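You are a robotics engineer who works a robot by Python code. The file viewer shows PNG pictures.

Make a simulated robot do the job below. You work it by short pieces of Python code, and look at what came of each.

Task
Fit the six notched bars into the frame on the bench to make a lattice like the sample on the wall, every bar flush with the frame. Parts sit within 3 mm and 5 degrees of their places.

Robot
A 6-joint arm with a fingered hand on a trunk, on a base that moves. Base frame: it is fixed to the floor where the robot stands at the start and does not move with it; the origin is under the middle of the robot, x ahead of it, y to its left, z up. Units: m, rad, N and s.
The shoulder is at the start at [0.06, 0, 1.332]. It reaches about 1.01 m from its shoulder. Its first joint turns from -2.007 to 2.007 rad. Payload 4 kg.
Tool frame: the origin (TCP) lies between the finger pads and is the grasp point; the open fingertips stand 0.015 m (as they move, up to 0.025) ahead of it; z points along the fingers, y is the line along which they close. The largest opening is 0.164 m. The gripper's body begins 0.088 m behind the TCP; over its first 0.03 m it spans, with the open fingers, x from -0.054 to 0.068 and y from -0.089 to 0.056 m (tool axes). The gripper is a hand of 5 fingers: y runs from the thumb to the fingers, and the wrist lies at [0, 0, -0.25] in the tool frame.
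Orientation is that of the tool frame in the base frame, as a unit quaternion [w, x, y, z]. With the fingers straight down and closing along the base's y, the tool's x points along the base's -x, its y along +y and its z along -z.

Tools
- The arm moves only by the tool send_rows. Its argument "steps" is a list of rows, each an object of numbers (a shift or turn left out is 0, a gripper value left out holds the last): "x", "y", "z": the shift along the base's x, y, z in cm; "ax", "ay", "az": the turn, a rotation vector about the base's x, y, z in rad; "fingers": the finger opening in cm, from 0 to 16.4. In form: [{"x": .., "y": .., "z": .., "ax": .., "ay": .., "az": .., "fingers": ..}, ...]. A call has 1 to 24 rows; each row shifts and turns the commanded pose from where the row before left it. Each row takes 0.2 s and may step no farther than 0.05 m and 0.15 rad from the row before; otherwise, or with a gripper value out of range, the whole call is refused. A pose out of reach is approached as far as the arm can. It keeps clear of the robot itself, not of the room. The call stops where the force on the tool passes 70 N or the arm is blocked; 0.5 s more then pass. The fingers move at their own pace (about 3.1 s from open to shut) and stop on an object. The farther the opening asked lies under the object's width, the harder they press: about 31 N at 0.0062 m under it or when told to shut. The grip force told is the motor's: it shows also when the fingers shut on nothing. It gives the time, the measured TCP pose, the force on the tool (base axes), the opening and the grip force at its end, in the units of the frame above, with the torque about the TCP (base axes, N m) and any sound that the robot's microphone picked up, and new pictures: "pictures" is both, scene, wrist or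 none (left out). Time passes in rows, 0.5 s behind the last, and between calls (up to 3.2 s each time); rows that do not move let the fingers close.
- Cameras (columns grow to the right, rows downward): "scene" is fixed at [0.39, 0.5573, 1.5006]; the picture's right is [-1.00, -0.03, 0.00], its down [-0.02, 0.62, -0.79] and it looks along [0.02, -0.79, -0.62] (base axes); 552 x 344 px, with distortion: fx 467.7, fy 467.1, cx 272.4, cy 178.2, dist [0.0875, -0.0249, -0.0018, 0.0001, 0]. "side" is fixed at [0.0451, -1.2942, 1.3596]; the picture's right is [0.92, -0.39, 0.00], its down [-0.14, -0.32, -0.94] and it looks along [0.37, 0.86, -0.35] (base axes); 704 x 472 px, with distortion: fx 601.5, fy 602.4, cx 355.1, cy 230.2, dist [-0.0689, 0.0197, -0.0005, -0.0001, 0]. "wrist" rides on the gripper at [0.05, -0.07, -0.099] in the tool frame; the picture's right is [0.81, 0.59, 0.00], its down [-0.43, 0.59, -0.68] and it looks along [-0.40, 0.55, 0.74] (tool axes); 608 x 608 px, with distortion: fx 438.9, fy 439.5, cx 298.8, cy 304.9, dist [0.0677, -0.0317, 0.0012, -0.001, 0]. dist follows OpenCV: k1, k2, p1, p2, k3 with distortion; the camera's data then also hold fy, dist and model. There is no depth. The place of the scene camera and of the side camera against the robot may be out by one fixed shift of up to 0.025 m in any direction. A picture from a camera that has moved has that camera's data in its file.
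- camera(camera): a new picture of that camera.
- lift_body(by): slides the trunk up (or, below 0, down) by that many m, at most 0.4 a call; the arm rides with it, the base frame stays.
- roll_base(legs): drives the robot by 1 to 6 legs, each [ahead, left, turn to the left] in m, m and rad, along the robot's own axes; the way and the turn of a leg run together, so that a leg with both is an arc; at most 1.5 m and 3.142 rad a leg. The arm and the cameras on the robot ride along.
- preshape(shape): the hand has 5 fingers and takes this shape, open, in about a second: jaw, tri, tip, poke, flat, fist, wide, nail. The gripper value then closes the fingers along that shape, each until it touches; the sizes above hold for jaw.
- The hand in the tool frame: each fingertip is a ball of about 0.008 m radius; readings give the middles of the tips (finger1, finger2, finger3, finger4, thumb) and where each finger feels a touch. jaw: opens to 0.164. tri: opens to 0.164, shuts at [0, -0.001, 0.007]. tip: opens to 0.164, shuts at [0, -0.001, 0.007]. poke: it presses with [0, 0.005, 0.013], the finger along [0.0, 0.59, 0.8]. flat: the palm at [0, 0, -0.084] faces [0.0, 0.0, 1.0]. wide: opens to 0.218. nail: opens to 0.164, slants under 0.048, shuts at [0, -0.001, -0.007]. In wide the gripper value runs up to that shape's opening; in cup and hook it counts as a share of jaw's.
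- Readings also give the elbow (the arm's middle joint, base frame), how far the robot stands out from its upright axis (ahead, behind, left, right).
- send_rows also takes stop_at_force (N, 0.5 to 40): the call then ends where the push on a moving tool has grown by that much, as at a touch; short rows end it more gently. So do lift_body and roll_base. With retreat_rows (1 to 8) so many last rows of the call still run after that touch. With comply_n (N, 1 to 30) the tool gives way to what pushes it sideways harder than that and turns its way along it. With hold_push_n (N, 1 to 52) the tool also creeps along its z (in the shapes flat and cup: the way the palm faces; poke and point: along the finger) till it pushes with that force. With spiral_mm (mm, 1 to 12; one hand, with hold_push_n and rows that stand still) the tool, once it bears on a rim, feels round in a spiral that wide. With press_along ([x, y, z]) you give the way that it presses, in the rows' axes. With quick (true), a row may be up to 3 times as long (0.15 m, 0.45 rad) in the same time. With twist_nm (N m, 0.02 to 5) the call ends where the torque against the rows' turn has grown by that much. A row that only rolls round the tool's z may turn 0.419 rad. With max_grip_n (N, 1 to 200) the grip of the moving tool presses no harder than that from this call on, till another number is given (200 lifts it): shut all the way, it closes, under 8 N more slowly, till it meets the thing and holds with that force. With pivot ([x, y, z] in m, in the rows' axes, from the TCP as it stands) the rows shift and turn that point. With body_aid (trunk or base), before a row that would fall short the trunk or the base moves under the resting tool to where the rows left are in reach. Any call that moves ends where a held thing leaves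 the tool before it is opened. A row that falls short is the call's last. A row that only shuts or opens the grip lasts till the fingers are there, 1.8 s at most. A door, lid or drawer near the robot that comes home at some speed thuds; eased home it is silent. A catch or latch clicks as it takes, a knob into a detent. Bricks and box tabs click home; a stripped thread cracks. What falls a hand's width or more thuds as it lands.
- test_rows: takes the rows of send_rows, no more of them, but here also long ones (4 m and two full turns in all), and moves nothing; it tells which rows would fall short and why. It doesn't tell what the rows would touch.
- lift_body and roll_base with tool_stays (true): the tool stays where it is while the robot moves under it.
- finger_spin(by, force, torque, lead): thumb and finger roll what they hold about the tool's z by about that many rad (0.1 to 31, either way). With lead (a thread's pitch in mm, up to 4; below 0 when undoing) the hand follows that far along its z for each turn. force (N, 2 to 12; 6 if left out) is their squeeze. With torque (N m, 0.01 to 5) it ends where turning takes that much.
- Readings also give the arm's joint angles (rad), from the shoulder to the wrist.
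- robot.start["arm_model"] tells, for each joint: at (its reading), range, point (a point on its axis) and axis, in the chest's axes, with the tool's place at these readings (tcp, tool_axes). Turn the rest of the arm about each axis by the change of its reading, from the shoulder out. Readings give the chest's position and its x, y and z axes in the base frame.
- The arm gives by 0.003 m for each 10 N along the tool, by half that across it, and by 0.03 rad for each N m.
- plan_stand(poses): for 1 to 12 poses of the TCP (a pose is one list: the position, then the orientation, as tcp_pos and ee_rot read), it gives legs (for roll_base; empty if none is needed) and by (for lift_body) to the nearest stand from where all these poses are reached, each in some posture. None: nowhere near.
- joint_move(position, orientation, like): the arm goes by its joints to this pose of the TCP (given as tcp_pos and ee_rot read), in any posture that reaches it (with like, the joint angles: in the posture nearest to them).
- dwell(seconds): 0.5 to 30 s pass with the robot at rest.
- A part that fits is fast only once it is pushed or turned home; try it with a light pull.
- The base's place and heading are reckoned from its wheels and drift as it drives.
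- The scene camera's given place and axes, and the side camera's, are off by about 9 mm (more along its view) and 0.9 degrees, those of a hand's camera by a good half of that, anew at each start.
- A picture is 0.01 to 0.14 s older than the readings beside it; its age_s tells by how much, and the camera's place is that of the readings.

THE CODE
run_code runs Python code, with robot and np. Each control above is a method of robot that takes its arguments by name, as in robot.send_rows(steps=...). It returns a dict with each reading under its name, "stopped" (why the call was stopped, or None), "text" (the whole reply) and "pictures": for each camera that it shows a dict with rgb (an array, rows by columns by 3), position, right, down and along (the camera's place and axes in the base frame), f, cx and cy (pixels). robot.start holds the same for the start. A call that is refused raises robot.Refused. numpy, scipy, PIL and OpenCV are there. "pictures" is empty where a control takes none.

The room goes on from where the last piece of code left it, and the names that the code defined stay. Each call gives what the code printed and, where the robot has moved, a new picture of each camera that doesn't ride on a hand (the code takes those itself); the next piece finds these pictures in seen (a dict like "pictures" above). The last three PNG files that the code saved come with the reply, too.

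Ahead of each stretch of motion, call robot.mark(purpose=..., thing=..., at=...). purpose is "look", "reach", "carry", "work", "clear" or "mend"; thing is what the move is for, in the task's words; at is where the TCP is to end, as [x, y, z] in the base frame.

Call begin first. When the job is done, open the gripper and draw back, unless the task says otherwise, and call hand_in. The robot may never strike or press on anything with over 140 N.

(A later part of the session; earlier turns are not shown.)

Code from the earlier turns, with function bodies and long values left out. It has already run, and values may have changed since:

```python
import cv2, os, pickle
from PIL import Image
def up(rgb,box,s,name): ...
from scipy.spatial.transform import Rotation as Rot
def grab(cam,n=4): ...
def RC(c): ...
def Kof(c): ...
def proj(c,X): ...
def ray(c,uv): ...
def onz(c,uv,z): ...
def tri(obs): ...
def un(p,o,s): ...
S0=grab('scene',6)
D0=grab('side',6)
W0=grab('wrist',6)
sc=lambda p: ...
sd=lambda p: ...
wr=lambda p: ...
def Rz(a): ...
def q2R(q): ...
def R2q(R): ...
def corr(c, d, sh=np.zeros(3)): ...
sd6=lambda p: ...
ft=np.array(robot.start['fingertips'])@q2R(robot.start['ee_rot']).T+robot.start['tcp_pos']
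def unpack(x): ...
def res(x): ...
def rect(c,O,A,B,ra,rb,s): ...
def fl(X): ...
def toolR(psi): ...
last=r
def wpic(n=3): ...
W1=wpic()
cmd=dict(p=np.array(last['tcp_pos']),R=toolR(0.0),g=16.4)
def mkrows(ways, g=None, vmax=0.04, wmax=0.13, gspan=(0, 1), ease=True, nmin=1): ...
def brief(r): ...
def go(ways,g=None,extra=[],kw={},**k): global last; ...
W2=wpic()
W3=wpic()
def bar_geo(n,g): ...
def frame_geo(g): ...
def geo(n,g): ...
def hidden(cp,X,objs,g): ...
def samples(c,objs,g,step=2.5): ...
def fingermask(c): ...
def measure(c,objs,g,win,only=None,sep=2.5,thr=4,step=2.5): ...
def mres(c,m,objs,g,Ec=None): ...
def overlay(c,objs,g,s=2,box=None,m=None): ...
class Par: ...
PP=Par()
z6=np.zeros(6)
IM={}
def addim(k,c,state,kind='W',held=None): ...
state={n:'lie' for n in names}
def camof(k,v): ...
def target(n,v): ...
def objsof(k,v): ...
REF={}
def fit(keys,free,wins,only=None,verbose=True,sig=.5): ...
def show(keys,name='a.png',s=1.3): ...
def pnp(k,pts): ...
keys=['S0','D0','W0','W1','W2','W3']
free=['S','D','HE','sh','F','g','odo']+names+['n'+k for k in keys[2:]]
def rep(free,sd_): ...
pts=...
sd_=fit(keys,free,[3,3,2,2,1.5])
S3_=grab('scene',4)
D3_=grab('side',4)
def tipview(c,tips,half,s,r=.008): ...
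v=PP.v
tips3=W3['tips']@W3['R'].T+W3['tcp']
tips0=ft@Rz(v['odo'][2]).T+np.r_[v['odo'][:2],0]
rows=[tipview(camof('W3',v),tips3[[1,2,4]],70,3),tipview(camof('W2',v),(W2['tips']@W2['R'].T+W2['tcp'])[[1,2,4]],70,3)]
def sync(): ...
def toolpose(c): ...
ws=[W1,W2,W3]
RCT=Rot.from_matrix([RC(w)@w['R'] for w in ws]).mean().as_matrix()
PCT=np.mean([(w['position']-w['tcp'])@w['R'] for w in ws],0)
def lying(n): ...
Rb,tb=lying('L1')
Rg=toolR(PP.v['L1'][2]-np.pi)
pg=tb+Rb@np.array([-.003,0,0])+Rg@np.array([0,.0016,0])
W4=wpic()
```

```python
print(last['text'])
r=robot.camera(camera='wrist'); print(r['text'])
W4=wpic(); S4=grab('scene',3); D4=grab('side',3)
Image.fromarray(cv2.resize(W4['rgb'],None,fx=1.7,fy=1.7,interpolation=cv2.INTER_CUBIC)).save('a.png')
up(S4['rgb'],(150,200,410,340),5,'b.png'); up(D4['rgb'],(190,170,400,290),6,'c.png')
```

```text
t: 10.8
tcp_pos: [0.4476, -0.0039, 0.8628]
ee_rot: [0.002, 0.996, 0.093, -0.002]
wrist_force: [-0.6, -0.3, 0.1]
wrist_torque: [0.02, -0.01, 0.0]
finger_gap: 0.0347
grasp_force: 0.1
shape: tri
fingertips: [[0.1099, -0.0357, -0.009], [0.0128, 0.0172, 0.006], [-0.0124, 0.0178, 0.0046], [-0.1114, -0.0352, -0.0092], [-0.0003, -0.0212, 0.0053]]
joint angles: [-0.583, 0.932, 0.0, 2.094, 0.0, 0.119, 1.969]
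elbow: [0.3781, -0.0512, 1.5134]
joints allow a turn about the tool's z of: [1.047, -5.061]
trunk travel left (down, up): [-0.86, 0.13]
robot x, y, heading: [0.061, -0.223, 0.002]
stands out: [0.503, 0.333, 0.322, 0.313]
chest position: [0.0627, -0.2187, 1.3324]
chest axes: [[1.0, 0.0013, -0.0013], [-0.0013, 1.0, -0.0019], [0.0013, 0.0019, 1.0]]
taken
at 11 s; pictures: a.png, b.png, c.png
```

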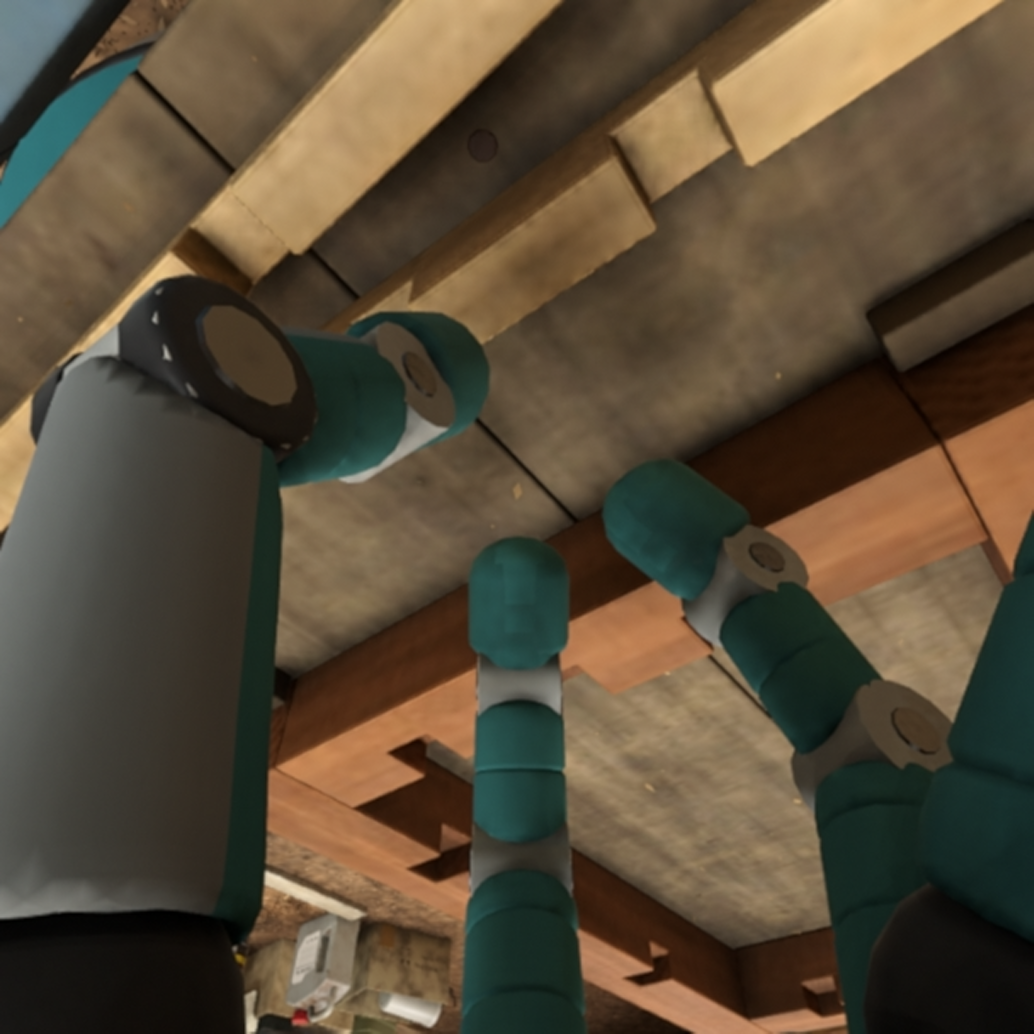

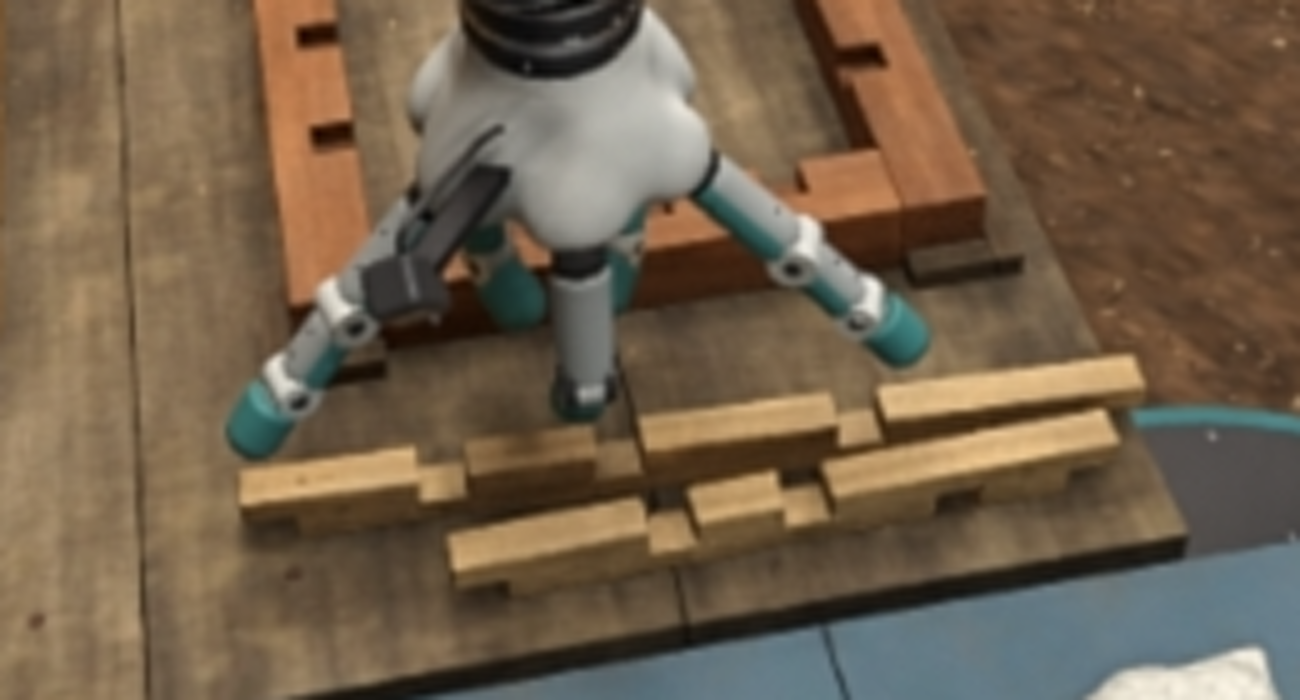

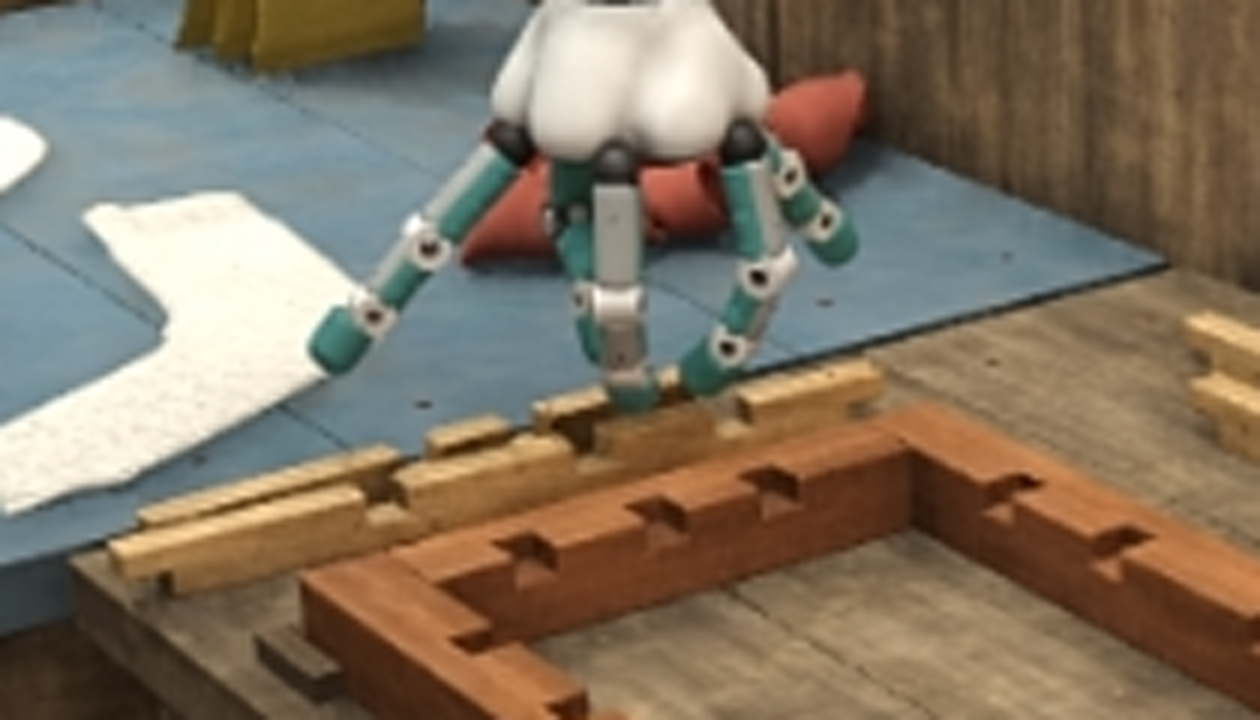

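```python
def objsof(k,v):
    g=v['g']; o={'F':(Rz(v['F'][3]),v['F'][:3])}
    for n,s in IM[k]['state'].items():
        if s is None: continue
        if s.startswith('lie'):
            b=v[n+s[3:]]; o[n]=(Rz(b[2]),np.r_[b[:2],v['F'][2]-g[3]+g[16]])
        elif s=='in': o[n]=target(n,v)
        else:
            d=v[s]; o[n]=(Rot.from_rotvec(d[3:6]).as_matrix()@REF[s][0],REF[s][1]+d[:3])
    return o
def lying(n):
    v=PP.v; b=v[n+state[n][3:]]; return Rz(b[2]),np.r_[b[:2],v['F'][2]-v['g'][3]+v['g'][16]]
def wpic(n=3):
    for i in range(2): robot.camera(camera='wrist')
    w=grab('wrist',n); w['tcp']=np.array(last['tcp_pos']); w['R']=q2R(last['ee_rot']); w['tips']=np.array(last['fingertips']); return w
cS=corr(S4,PP.v['S'],PP.v['sh']); s5=lambda q:un(q,(150,200),5)
Q=onz(cS,[s5(q) for q in [(238,470),(240,508),(1134,354),(1144,385)]],.8237); print(Q)
ctr=Q.mean(0); d=Q[:2].mean(0)-Q[2:].mean(0); print(ctr,np.linalg.norm(d),np.arctan2(d[1],d[0]))
PP.add('L1b',[ctr[0],ctr[1],np.arctan2(d[1],d[0])],.05); state['L1']='lieb'
addim('W4',W4,state); free.append('L1b')
sv=PP.pr['nW4']; fit(['W4'],['nW4'],[6,4],only=['F']); fit(['W4'],['L1b'],[12,8,4],only=['L1'])
sd_=fit(keys,free,[4,3,2,2]); rep(free,sd_)
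show(['W4'],'a.png',1.8)
```

```text
[[ 0.5688  0.0265  0.8237]
 [ 0.5653  0.0431  0.8237]
 [ 0.2391 -0.0337  0.8237]
 [ 0.2376 -0.0189  0.8237]]
[0.4027 0.0042 0.8237] 0.33428441959157645 0.18380866964764372
win 6 {'W4': (689, 0.16)}
win 4 {'W4': (693, 0.15)}
win 12 {'W4': (468, 1.03)}
win 8 {'W4': (470, 0.91)}
win 4 {'W4': (457, 0.82)}
win 4 {'S0': (874, 0.11), 'D0': (925, 0.14), 'W0': (1497, 0.2), 'W1': (1444, 0.19), 'W2': (1187, 0.19), 'W3': (1521, 0.17), 'W4': (1444, 0.23)}
win 3 {'S0': (873, 0.11), 'D0': (925, 0.14), 'W0': (1500, 0.19), 'W1': (1443, 0.18), 'W2': (1185, 0.18), 'W3': (1519, 0.17), 'W4': (1429, 0.22)}
win 2 {'S0': (874, 0.11), 'D0': (924, 0.14), 'W0': (1497, 0.19), 'W1': (1432, 0.18), 'W2': (1182, 0.17), 'W3': (1518, 0.17), 'W4': (1401, 0.21)}
win 2 {'S0': (876, 0.11), 'D0': (924, 0.14), 'W0': (1497, 0.18), 'W1': (1429, 0.18), 'W2': (1180, 0.17), 'W3': (1517, 0.17), 'W4': (1402, 0.22)}
S [ -2.69  -3.8   -4.65  -7.74  13.9  -13.21] +- [4.36 4.15 4.19 0.95 1.91 1.36]
D [ -0.91   5.07   2.64   1.71  -0.56 -11.12] +- [4.35 4.13 4.23 0.84 1.79 0.76]
HE [-2.65  0.78  0.73 -8.02 -3.07  1.82] +- [0.57 2.62 2.81 0.73 1.33 1.38]
sh [8.34 9.58 0.75] +- [4.13 4.05 5.31]
F [ 464.85 -251.3   834.98  230.5 ] +- [0.37 0.34 3.84 1.65]
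hu 139.29 hv 184.21 rw 34.42 fh 35.02 u1 -61.78 u2 -5.89 u3 44.03 v1 -59.79 v2 30.01 v3 94.79 pw 17.27 pl 18.32 pd 11.85 LL 334.42 LS 244.62 bw 15.51 bh 23.20 tl 18.08 tt 10.26 nw 17.52 nd 12.18 nd2 12.68
odo [-0.8   0.45  1.74] +- [1.08 0.9  1.65]
L1 [450.98  -0.86 187.81] +- [0.68 0.59 2.05]
S1 [369.79  31.9  250.48] +- [0.7  0.64 1.88]
L2 [ 720.51 -196.62 1802.83] +- [0.51 0.52 1.97]
S2 [ 740.46  -85.07 4942.72] +- [0.63 0.69 2.62]
L3 [ 609.77 -475.79  231.01] +- [0.45 0.39 1.72]
S3 [ 806.78 -356.5  5012.76] +- [0.6  0.61 2.25]
nW0 [ 0.01 -0.13  0.14 -0.04 -0.09  0.1 ] +- [0.5  0.44 0.42 0.81 1.16 1.2 ]
nW1 [-0.07  0.26 -0.    1.18  0.46 -0.64] +- [0.47 0.41 0.43 0.79 0.85 0.77]
nW2 [ 0.02  0.21 -0.28 -0.37  0.52  0.12] +- [0.4  0.36 0.34 0.91 0.94 0.83]
nW3 [-0.33 -0.29 -0.04 -0.99  0.98  0.24] +- [0.37 0.33 0.32 0.81 0.91 0.77]
nW4 [ 0.33 -0.04  0.2  -0.28 -2.07  0.29] +- [0.45 0.42 0.37 0.78 0.9  0.8 ]
L1b [399.47   5.82 183.14] +- [0.65 0.6  1.87]
at 11 s; pictures: a.png
```

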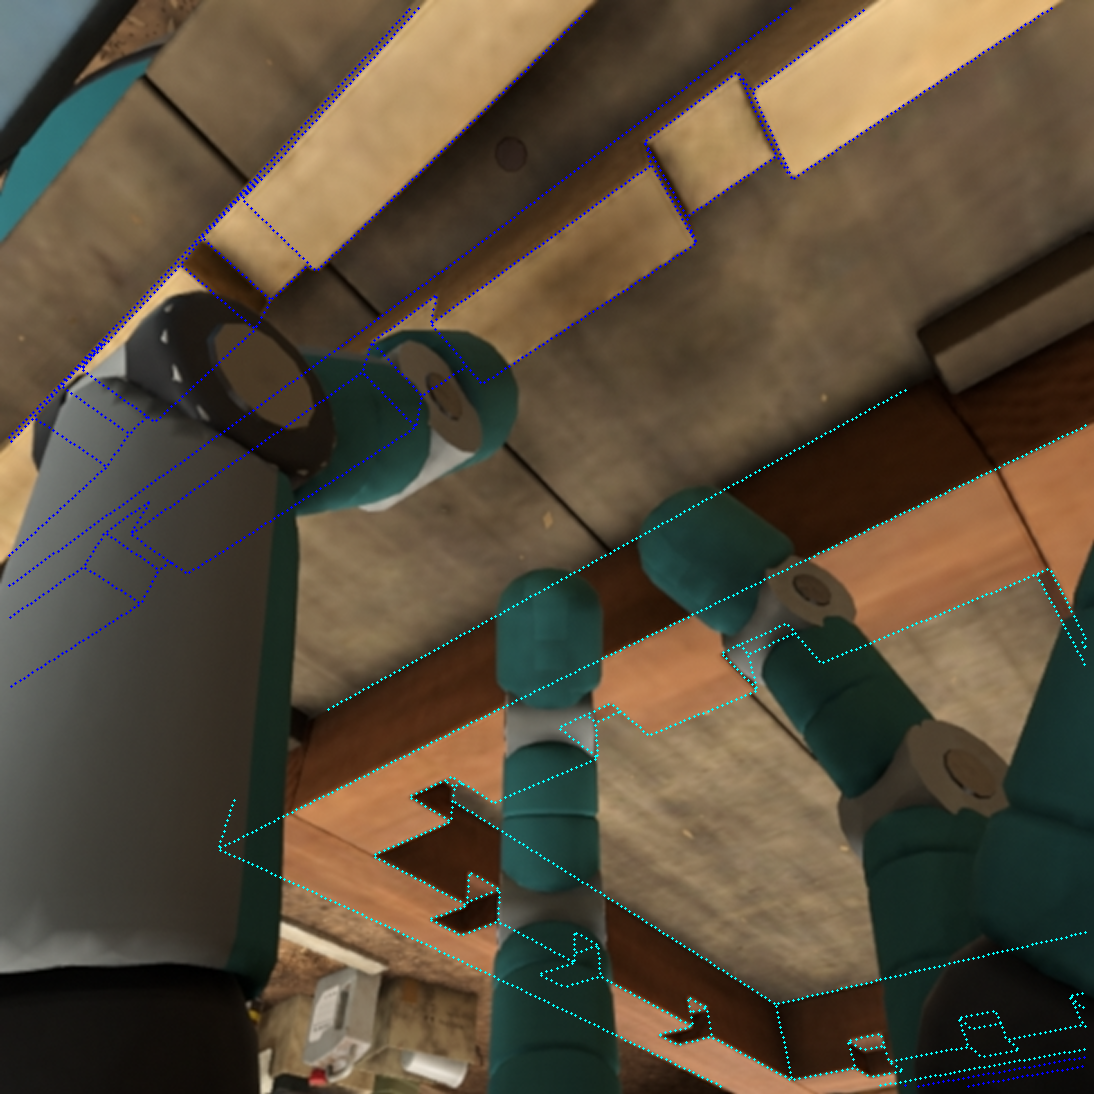

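```python
Rb,tb=lying('L1'); Rs,ts=lying('S1')
nt=(ts+Rs@np.array([PP.v['g'][5],-.0078,0])-tb)@Rb; print('notch in L1 frame',nt)
Rg=toolR(PP.v['L1b'][2]-np.pi)
pg=tb+Rb@np.array([nt[0],0,0])+Rg@np.array([0,.0033,0]); print(pg)
robot.mark(purpose='reach',thing='long bar with three upward notches',at=[float(x) for x in pg])
cmd['p']=np.array(last['tcp_pos'])
go([(pg+[0.01,0,.028],Rg),(pg+[0,0,.019],Rg)],kw=dict(pictures='wrist'),vmax=.03)
HS=[(last['pictures']['wrist'],last['tcp_pos'],last['ee_rot'])]
print(last['fingertips'])
W5=wpic(); addim('W5',W5,state); keys.append('W5'); free.append('nW5')
print(W5['position'],last['pictures']['wrist']['position'],(last['pictures']['wrist']['position']-last['tcp_pos'])@q2R(last['ee_rot']))
fit(['W5'],['nW5'],[6,4])
sd_=fit(keys,free,[3,2]); rep(['HE','F','g','L1b','S1','nW4','nW5'],sd_)
show(['W5'],'a.png',1.8)
```

```text
notch in L1 frame [-0.0298  0.0229  0.    ]
[ 0.3708 -0.0028  0.8232]
t 12.3 stop None tcp [0.3723, -0.0013, 0.8421] err mm [ 1.5  1.5 -0.1] rot err [-0.002  0.004  0.005] F [0.7, 0.5, 0.1] T [0.02, -0.02, 0.01] gap 0.0338 grip 0.1 q [-0.714, 0.97, 0.0, 2.222, 0.005, -0.047, 2.093] chest z 1.3324
    {"joints allow a turn about the tool's z of": [1.047, -5.236]}
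[[0.1128, -0.0371, -0.0112], [0.0147, 0.0205, 0.0069], [-0.0154, 0.0202, 0.0072], [-0.1128, -0.037, -0.0114], [0.0005, -0.0251, 0.0061]]
[0.4095 0.0744 0.9404] [0.4095 0.0744 0.9404] [ 0.0503 -0.0672 -0.0986]
win 6 {'W5': (1539, 0.45)}
win 4 {'W5': (1565, 0.38)}
win 3 {'S0': (875, 0.13), 'D0': (924, 0.14), 'W0': (1501, 0.2), 'W1': (1437, 0.19), 'W2': (1183, 0.19), 'W3': (1518, 0.19), 'W4': (1431, 0.2), 'W5': (1557, 0.25)}
win 2 {'S0': (872, 0.13), 'D0': (925, 0.14), 'W0': (1500, 0.19), 'W1': (1431, 0.19), 'W2': (1182, 0.19), 'W3': (1516, 0.19), 'W4': (1404, 0.19), 'W5': (1530, 0.24)}
HE [-3.1   0.67  0.61 -8.61 -3.95  3.01] +- [0.51 2.61 2.81 0.66 1.2  1.24]
F [ 464.46 -251.46  834.82  231.8 ] +- [0.31 0.28 3.82 1.48]
hu 139.33 hv 184.22 rw 34.42 fh 35.07 u1 -61.82 u2 -5.85 u3 44.06 v1 -59.76 v2 30.06 v3 94.82 pw 17.31 pl 18.31 pd 11.84 LL 334.43 LS 244.70 bw 15.40 bh 23.16 tl 18.02 tt 10.29 nw 17.55 nd 12.17 nd2 12.62
L1b [398.77   5.85 182.  ] +- [0.52 0.48 1.54]
S1 [368.87  31.73 251.5 ] +- [0.57 0.52 1.59]
nW4 [ 0.16  0.31  0.56  0.1  -1.72 -0.02] +- [0.33 0.31 0.29 0.7  0.81 0.73]
nW5 [ 0.13 -0.35 -0.49 -1.84 -0.34  1.04] +- [0.35 0.33 0.31 0.73 0.91 0.77]
at 12 s; pictures: scene, side, a.png
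```

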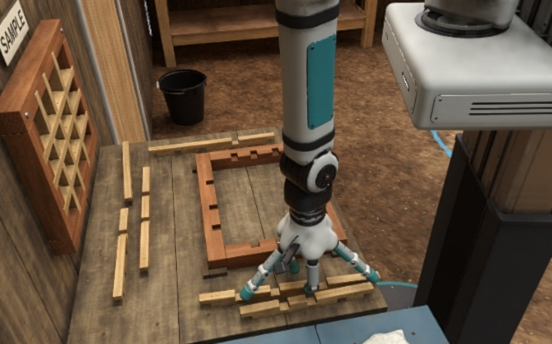

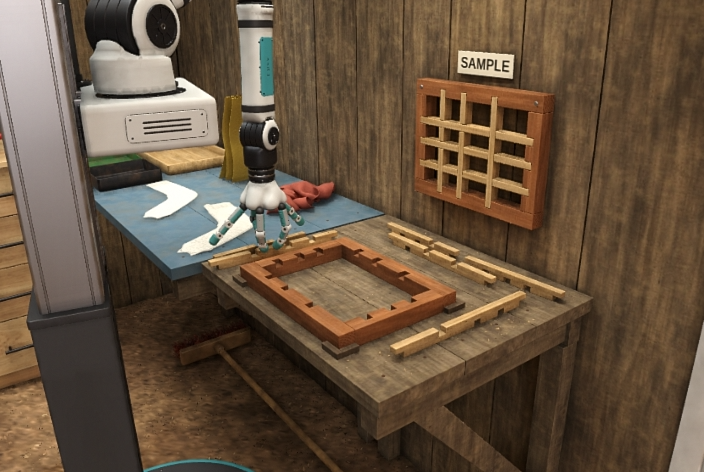

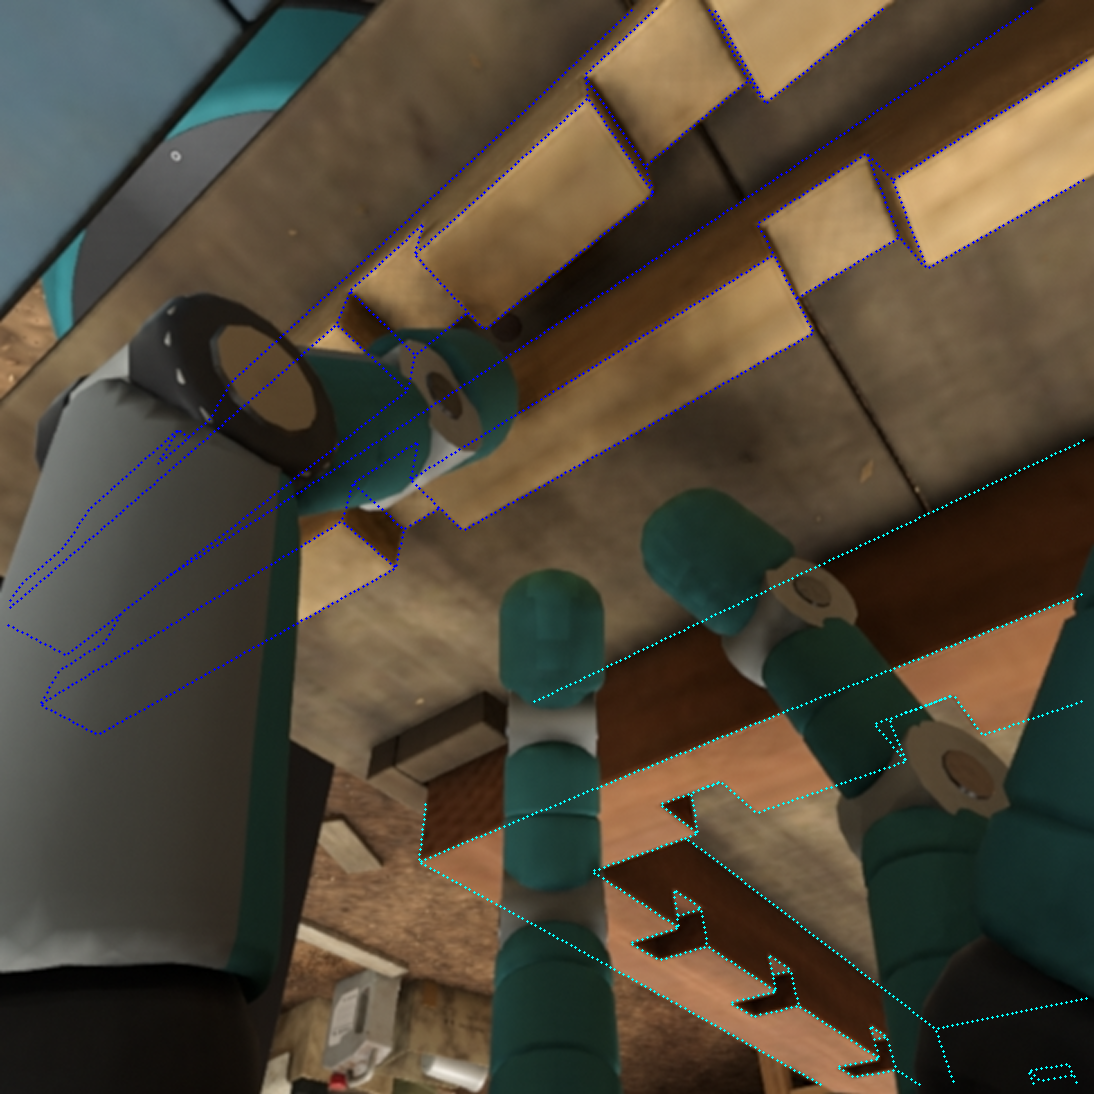

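```python
Rn=np.array([[0.81,0.59,0.00],[-0.43,0.59,-0.68],[-0.40,0.55,0.74]])
W0['tcp']=np.array(robot.start['tcp_pos']);W0['R']=q2R(robot.start['ee_rot'])
ws=[W0,W1,W2,W3,W4,W5]
RCT=Rot.from_matrix([RC(w)@w['R'] for w in ws]).mean().as_matrix()
for w in ws:
    R,_=toolpose(w); print((w['position']-w['tcp'])@R*1e3,Rot.from_matrix(R@w['R'].T).as_rotvec()*1e3,(w['position']-R@np.array([.05,-.07,-.099])-w['tcp'])*1e3)
print(RCT)
PCT=np.array([.0500,-.0697,-.0987])
def toolfit(k):
    c=corr(IM[k]['c'],PP.v['n'+k]); return toolpose(c)
Rt,pt=toolfit('W5'); print(pt,Rot.from_matrix(Rt@Rg.T).as_rotvec())
Rb,tb=lying('L1'); Rs,ts=lying('S1')
print('tips in L1 frame',(W5['tips']@Rt.T+pt-tb)@Rb*1e3)
print('notch',(ts+Rs@np.array([PP.v['g'][5],-.0077,0])-tb)@Rb*1e3)
c=camof('W5',PP.v)
def onplane(c,uv,P,n):
    d=ray(c,uv)[0]; return c['position']+d*((P-c['position'])@n)/(d@n)
for uv,n,off in[((444/1.8,396/1.8),np.array([1.,0,0]),.009),((264/1.8,378/1.8),np.array([1.,0,0]),.011),((813/1.8,589/1.8),np.array([.809,-.588,0]),.009),((968/1.8,775/1.8),np.array([.809,-.588,0]),.011)]:
    X=onplane(c,uv,pt+Rt@n*off,Rt@n); print(((X-pt)@Rt-n*off)*1e3)
Image.fromarray(tipview(c,(W5['tips']@Rt.T+pt)[[1,2,4]],70,3)).save('a.png')
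```

```text
[ 48.6078 -70.8701 -98.2456] [ 1.6377  0.5898 -0.7095] [ 1.3911 -0.8713 -0.7549]
[ 49.9902 -71.7296 -98.2537] [-0.7266 -0.1119  0.8506] [ 0.0133 -1.7301 -0.745 ]
[ 49.5381 -68.5969 -97.3033] [-2.0568  1.8175  0.8074] [ 1.4461  0.305  -1.696 ]
[ 51.1839 -68.3663 -97.547 ] [-1.0588 -1.6436 -0.1803] [ 1.9959  0.2801 -1.4559]
[ 52.0032 -69.6142 -98.7775] [2.7996 0.455  0.2143] [ 2.039  -0.0082 -0.2308]
[ 50.2776 -67.0393 -98.768 ] [-2.4492 -0.966  -0.9718] [ 0.8232 -2.8584 -0.2206]
[[ 0.809   0.5878  0.0001]
 [-0.4325  0.5953 -0.6772]
 [-0.3981  0.5478  0.7358]]
[ 0.3736 -0.0032  0.8421] [-0.0029  0.0025  0.0051]
tips in L1 frame [[  86.1518   33.452    30.009 ]
 [ -11.6409  -24.8007   12.3402]
 [ -41.7429  -24.6884   12.1285]
 [-139.4416   31.9509   30.8771]
 [ -26.1218   20.712    13.0709]]
notch [-30.028  22.78    0.   ]
[  0.     -36.9554 -16.8343]
[  0.     -57.3262 -43.5173]
[ 23.1296  31.8229 -10.0994]
[ 29.9458  41.2009 -41.7454]
at 12 s; pictures: a.png
```

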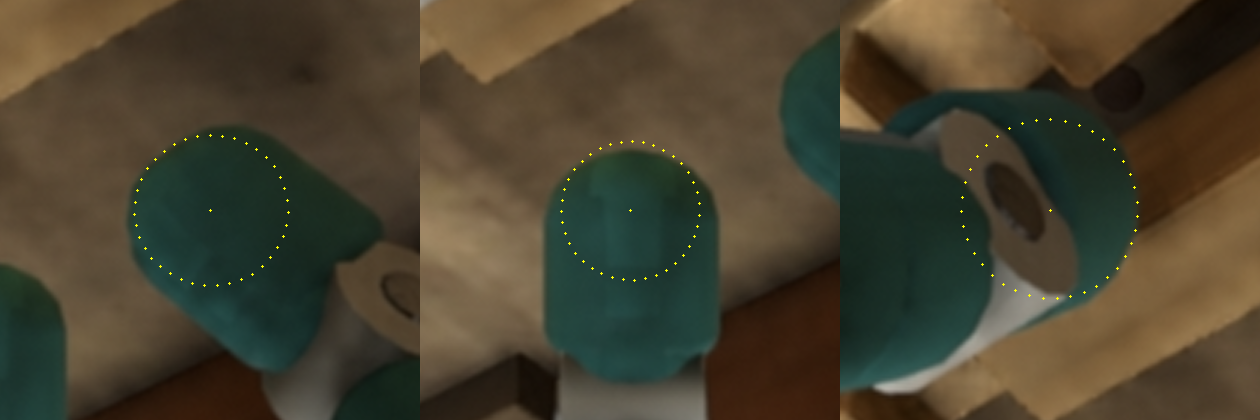

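```python
def setcmd(k):
    cmd['R'],cmd['p']=toolfit(k)
setcmd('W5')
Rg=toolR(PP.v['L1b'][2]-np.pi)
pg=tb+Rb@np.array([-.0303,.0177-.0211,0.0008])
robot.mark(purpose='reach',thing='long bar with three upward notches',at=[float(x) for x in pg])
go([(pg+[0,0,.015],Rg),(pg+[0,0,.0075],Rg),(pg,Rg)],g=2.6,gspan=(0,.2),vmax=.004,kw=dict(stop_at_force=3))
print(last['text'])
W6=wpic(); addim('W6',W6,state); fit(['W6'],['nW6'],[6,4,2]); print(PP.v['nW6'])
Rt,pt=toolfit('W6'); print('tips in L1 frame',(W6['tips']@Rt.T+pt-tb)@Rb*1e3)
show(['W6'],'a.png',1.8)
```

```text
t 14.0 stop stopped in row 6: the force on the tool changed by as much as was asked; the commanded pose now lies on the row's line, as far along as the tool got tcp [0.3693, -0.0014, 0.8336] err mm [-0.3  1.6  9.9] rot err [ 0.004 -0.004 -0.004] F [-0.7, 0.2, 1.1] T [0.04, 0.0, 0.02] gap 0.0251 grip 16.1 q [-0.721, 1.0, 0.0, 2.215, -0.017, -0.08, 2.131] chest z 1.3324
    {'touch': [None, [0.0055, 0.0069, 0.008], [-0.0057, 0.0061, 0.0076], None, [0.0023, -0.0111, 0.008]], "joints allow a turn about the tool's z of": [1.047, -5.236], 'stopped in row 6': "the force on the tool changed by as much as was asked; the commanded pose now lies on the row's line, as far along as the tool got"}
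t: 14.0
tcp_pos: [0.3693, -0.0014, 0.8336]
ee_rot: [-0.002, 0.996, 0.089, 0.002]
wrist_force: [-0.7, 0.2, 1.1]
wrist_torque: [0.04, 0.0, 0.02]
finger_gap: 0.0251
grasp_force: 16.1
shape: tri
fingertips: [[0.1016, -0.0332, -0.0022], [0.0069, 0.0095, 0.0026], [-0.0072, 0.0103, 0.0015], [-0.1003, -0.0322, 0.0006], [-0.0001, -0.0116, 0.0005]]
touch: [-, [0.0055, 0.0069, 0.008], [-0.0057, 0.0061, 0.0076], -, [0.0023, -0.0111, 0.008]]
joint angles: [-0.721, 1.0, 0.0, 2.215, -0.017, -0.08, 2.131]
elbow: [0.3596, -0.0111, 1.4899]
joints allow a turn about the tool's z of: [1.047, -5.236]
trunk travel left (down, up): [-0.86, 0.13]
robot x, y, heading: [0.061, -0.223, 0.002]
stands out: [0.416, 0.333, 0.323, 0.313]
chest position: [0.0622, -0.2185, 1.3324]
chest axes: [[1.0, 0.0013, -0.001], [-0.0013, 1.0, -0.0021], [0.001, 0.0021, 1.0]]
stopped in row 6: the force on the tool changed by as much as was asked; the commanded pose now lies on the row's line, as far along as the tool got
t: 14.0
tcp_pos: [0.3693, -0.0014, 0.8336]
ee_rot: [-0.002, 0.996, 0.089, 0.002]
wrist_force: [-0.7, 0.2, 1.1]
wrist_torque: [0.04, 0.0, 0.02]
finger_gap: 0.0251
grasp_force: 16.1
shape: tri
fingertips: [[0.1016, -0.0332, -0.0022], [0.0069, 0.0095, 0.0026], [-0.0072, 0.0103, 0.0015], [-0.1003, -0.0322, 0.0006], [-0.0001, -0.0116, 0.0005]]
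touch: [-, [0.0055, 0.0069, 0.008], [-0.0057, 0.0061, 0.0076], -, [0.0023, -0.0111, 0.008]]
joint angles: [-0.721, 1.0, 0.0, 2.215, -0.017, -0.08, 2.131]
elbow: [0.3596, -0.0111, 1.4899]
joints allow a turn about the tool's z of: [1.047, -5.236]
trunk travel left (down, up): [-0.86, 0.13]
robot x, y, heading: [0.061, -0.223, 0.002]
stands out: [0.416, 0.333, 0.323, 0.313]
chest position: [0.0622, -0.2185, 1.3324]
chest axes: [[1.0, 0.0013, -0.001], [-0.0013, 1.0, -0.0021], [0.001, 0.0021, 1.0]]
stopped in row 6: the force on the tool changed by as much as was asked; the commanded pose now lies on the row's line, as far along as the tool got
win 6 {'W6': (1508, 0.89)}
win 4 {'W6': (1350, 0.37)}
win 2 {'W6': (1211, 0.3)}
[ 0.0003  0.001  -0.0005 -0.0007 -0.0002 -0.0008]
tips in L1 frame [[  71.9665   29.6163   12.0718]
 [ -22.8441  -12.7588    6.6203]
 [ -36.9521  -13.5172    7.644 ]
 [-129.9183   29.2803    8.218 ]
 [ -29.787     8.3558    8.7624]]
at 14 s; pictures: scene, side, a.png
```

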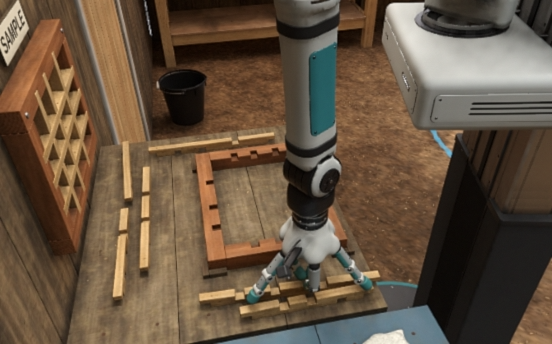

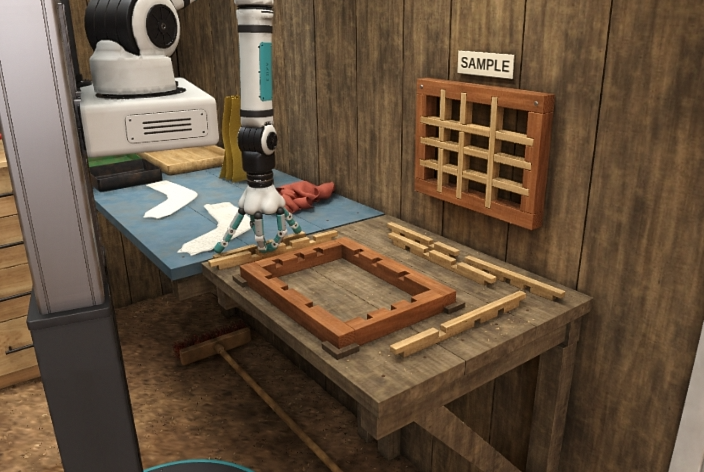

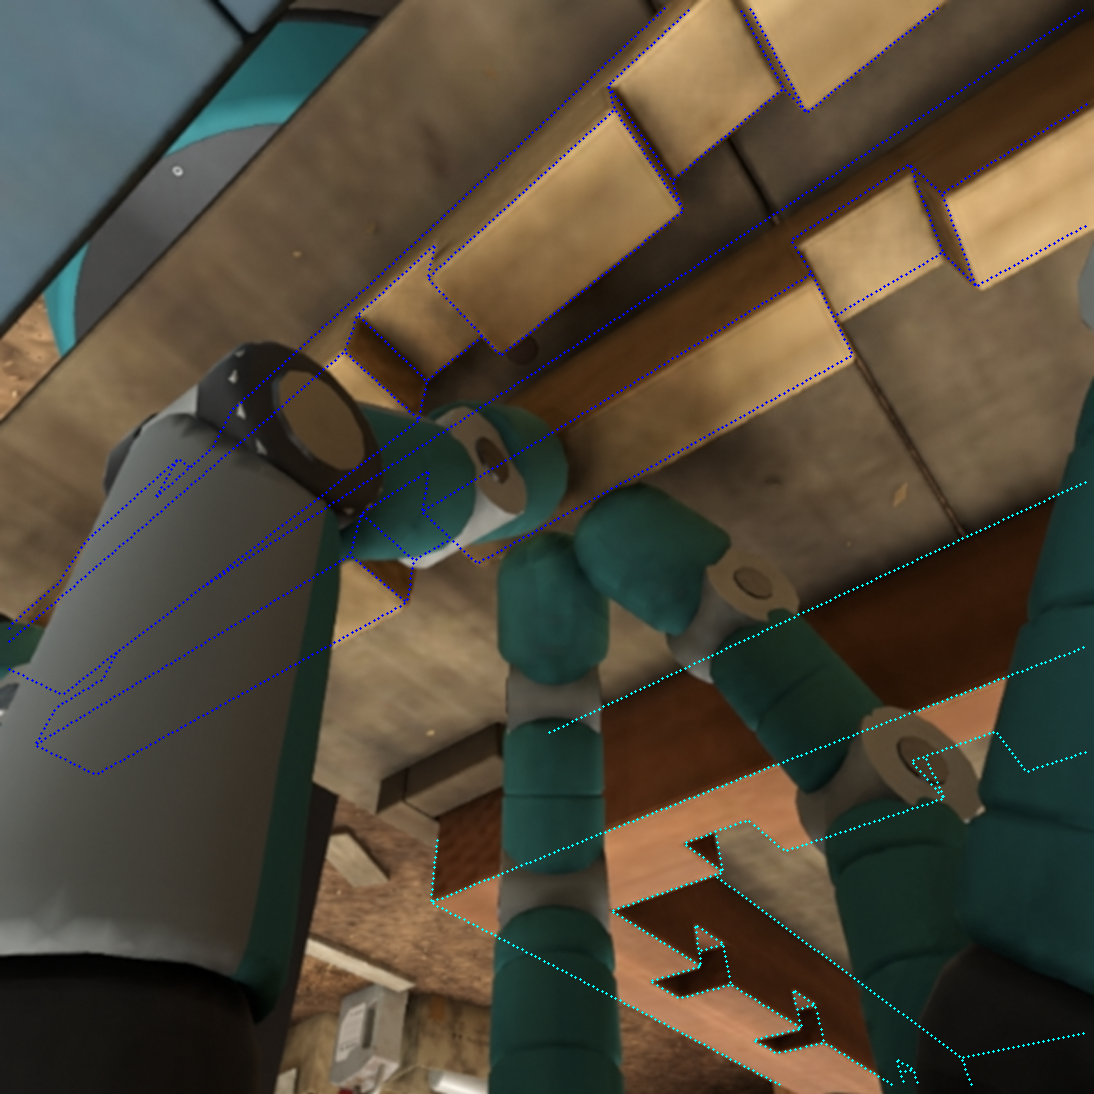

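```python
setcmd('W6'); cmd['g']=2.6
pg=tb+Rb@np.array([-.0303,.0179-.0225,0.0012])
robot.mark(purpose='mend',thing='long bar with three upward notches',at=[float(x) for x in pg+[0,0,.011]])
go([(pg+[0,0,.011],Rg)],g=2.95,extra=[{},{},{}])
print(last['fingertips'])
W7=wpic(); addim('W7',W7,state); fit(['W7'],['nW7'],[6,4,2],only=['F','S1']); print(PP.v['nW7'])
PP.add('L1c',PP.v['L1b'],.01); state['L1']='liec'; IM['W7']['state']=dict(state); fit(['W7'],['L1c'],[6,4,2],only=['L1']); print(PP.v['L1c'],PP.v['L1b'])
Rb,tb=lying('L1')
Rt,pt=toolfit('W7'); print('tips in L1 frame',(W7['tips']@Rt.T+pt-tb)@Rb*1e3, Rot.from_matrix(Rt@Rg.T).as_rotvec())
show(['W7'],'a.png',1.8)
```

```text
t 15.1 stop None tcp [0.3673, -0.0036, 0.835] err mm [-2.5  0.6 -0.1] rot err [-0.     0.002 -0.004] F [-0.9, -0.2, -0.2] T [0.02, 0.02, 0.01] gap 0.0298 grip 0.0 q [-0.719, 0.991, 0.0, 2.218, -0.005, -0.066, 2.117] chest z 1.3324
    {'mean force': [0.06, -0.02, 0.42], 'touch': [None, None, None, None, [-0.0006, -0.0196, 0.0127]], "joints allow a turn about the tool's z of": [1.047, -5.236]}
[[0.1132, -0.0373, -0.011], [0.0134, 0.0191, 0.0075], [-0.0136, 0.0192, 0.0063], [-0.111, -0.0361, -0.0092], [0.0, -0.0229, 0.0066]]
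win 6 {'W7': (811, 0.88)}
win 4 {'W7': (797, 0.54)}
win 2 {'W7': (759, 0.39)}
[ 0.0011  0.0012  0.0001 -0.0009 -0.0037  0.0008]
win 6 {'W7': (222, 2.08)}
win 4 {'W7': (175, 0.76)}
win 2 {'W7': (161, 0.48)}
[0.3982 0.0055 0.1937] [0.3988 0.0059 0.182 ]
tips in L1 frame [[  83.3647   31.7587   22.6507]
 [ -17.1298  -23.4822    4.4143]
 [ -44.1277  -23.2521    5.6425]
 [-140.8352   33.2658   21.0853]
 [ -30.0199   18.6793    5.2085]] [-0.003   0.0005 -0.0004]
at 15 s; pictures: scene, side, a.png
```

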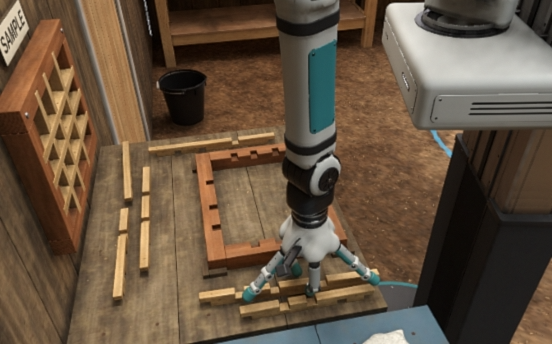

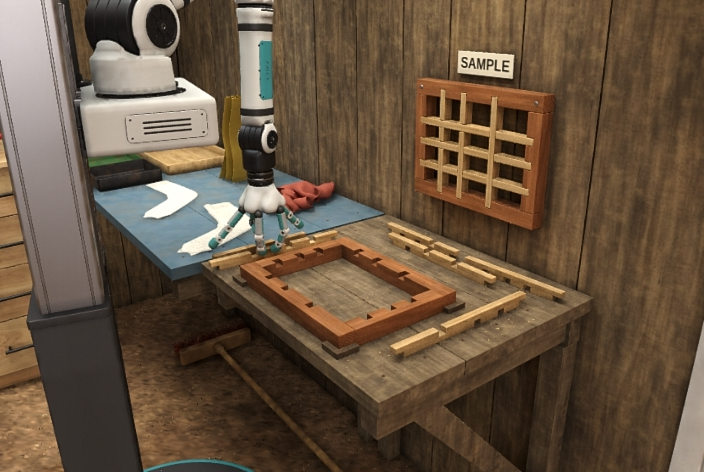

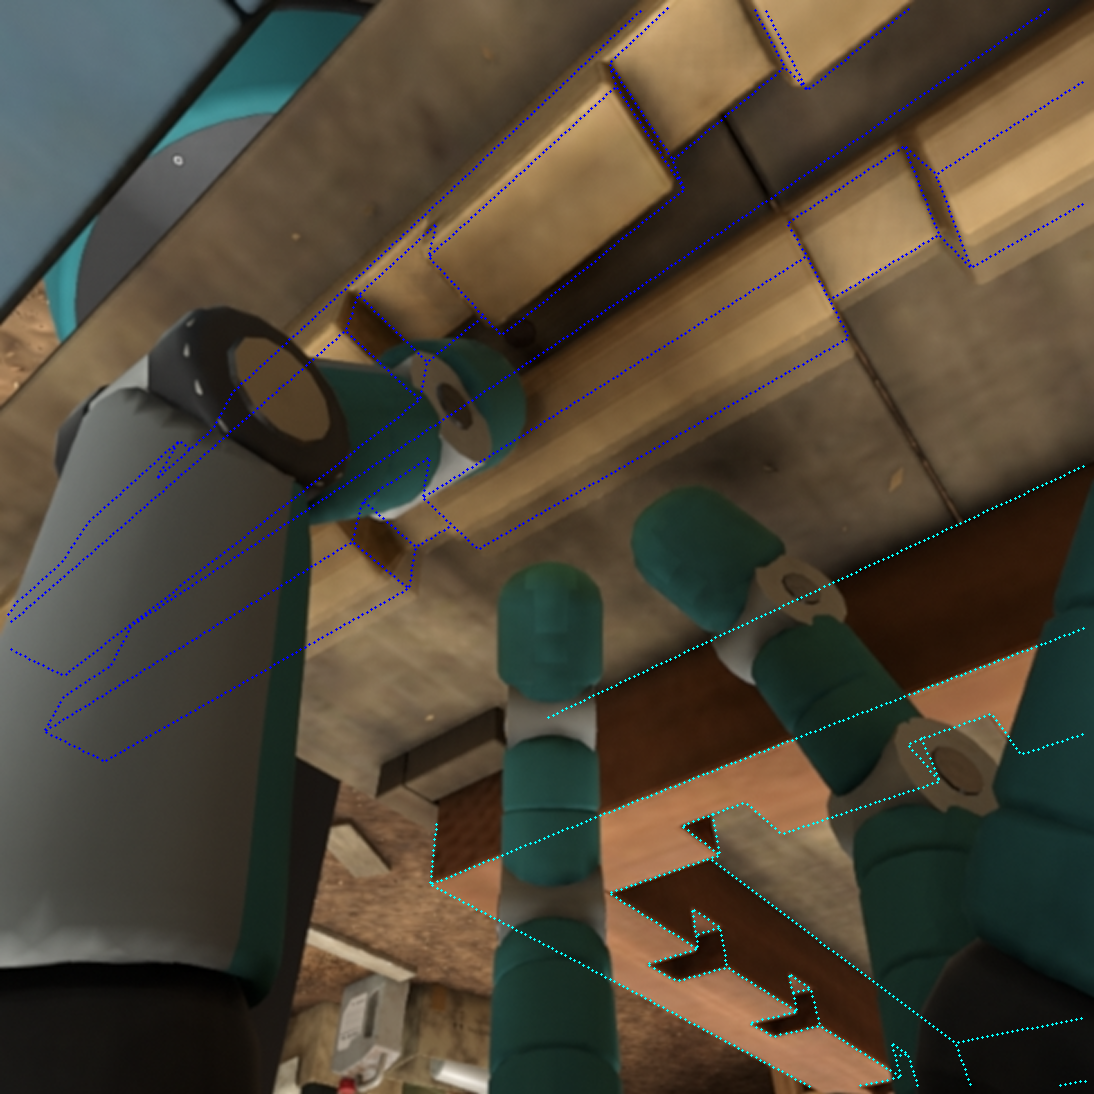

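```python
def wpic(n=3,verbose=False):
    ps=[]
    for i in range(25):
        q=robot.camera(camera='wrist')['pictures']['wrist']; ps.append(q)
        if len(ps)>=n+1:
            b=[cv2.GaussianBlur(z['rgb'].astype(np.float32),(0,0),1.5) for z in ps[-n-1:]]; b=[z/z.mean() for z in b]
            d=max(np.percentile(np.abs(z-b[-1]).max(2),99.8) for z in b[:-1])
            if verbose: print(i,round(float(d),3),q['age_s'])
            if d<.09: break
    w=dict(ps[-1]); w['f32']=np.mean([z['rgb'].astype(np.float32) for z in ps[-n:]],0); w['rgb']=np.clip(w['f32'],0,255).astype(np.uint8)
    w['tcp']=np.array(last['tcp_pos']); w['R']=q2R(last['ee_rot']); w['tips']=np.array(last['fingertips']); w['still']=(len(ps),round(float(d),3)); return w
W7=wpic(verbose=True); addim('W7',W7,state); PP.v['L1c']=PP.v['L1b'].copy()
fit(['W7'],['nW7'],[6,4,2],only=['F']); print(PP.v['nW7'])
show(['W7'],'a.png',1.8)
```

```text
3 0.051 0.046
win 6 {'W7': (528, 0.26)}
win 4 {'W7': (534, 0.2)}
win 2 {'W7': (524, 0.21)}
[ 0.0015  0.0012 -0.0002 -0.0014 -0.0023 -0.0002]
at 16 s; pictures: a.png
```

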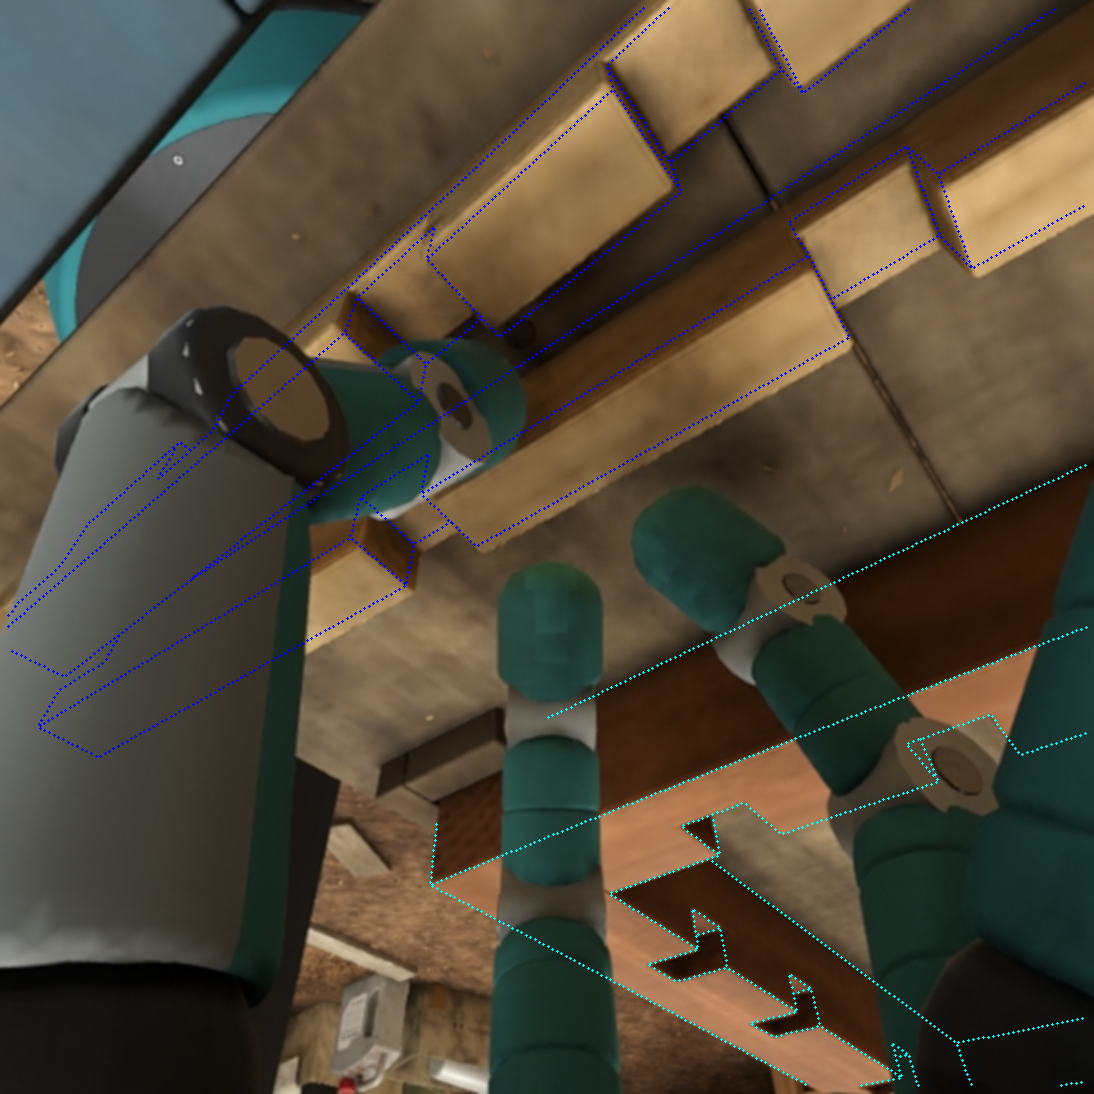

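```python
PP.add('S1b',PP.v['S1'],.01); state['S1']='lieb'; IM['W7']['state']=dict(state)
fit(['W7'],['L1c','S1b'],[9,6,4,2],only=['L1','S1']); fit(['W7'],['L1c','S1b','nW7'],[2,2]); print(PP.v['L1c'],PP.v['L1b'],PP.v['S1b'],PP.v['S1'],PP.v['nW7'])
Rb,tb=lying('L1');Rs,ts=lying('S1')
Rt,pt=toolfit('W7'); print('tips in L1 frame',(W7['tips']@Rt.T+pt-tb)@Rb*1e3, Rot.from_matrix(Rt@Rg.T).as_rotvec(),pt,last['tcp_pos'])
print('notch',(ts+Rs@np.array([PP.v['g'][5],-.0077,0])-tb)@Rb*1e3)
show(['W7'],'a.png',1.5)
```

```text
win 9 {'W7': (987, 0.42)}
win 6 {'W7': (1056, 0.35)}
win 4 {'W7': (1048, 0.32)}
win 2 {'W7': (1026, 0.3)}
win 2 {'W7': (1548, 0.25)}
win 2 {'W7': (1550, 0.25)}
[0.399  0.0036 0.1879] [0.3988 0.0059 0.182 ] [0.3683 0.0332 0.236 ] [0.3689 0.0317 0.2515] [ 0.0015  0.0012 -0.0003 -0.0017 -0.0024 -0.0001]
tips in L1 frame [[  83.2577   34.3465   22.9141]
 [ -16.9929  -21.3162    4.6184]
 [ -43.9918  -21.204     5.8414]
 [-140.9463   34.8833   21.3055]
 [ -30.0657   20.7884    5.4402]] [-0.0022  0.0004 -0.0019] [ 0.3697 -0.0041  0.835 ] [0.3673, -0.0036, 0.835]
notch [-30.0999  26.9152   0.    ]
at 16 s; pictures: a.png
```

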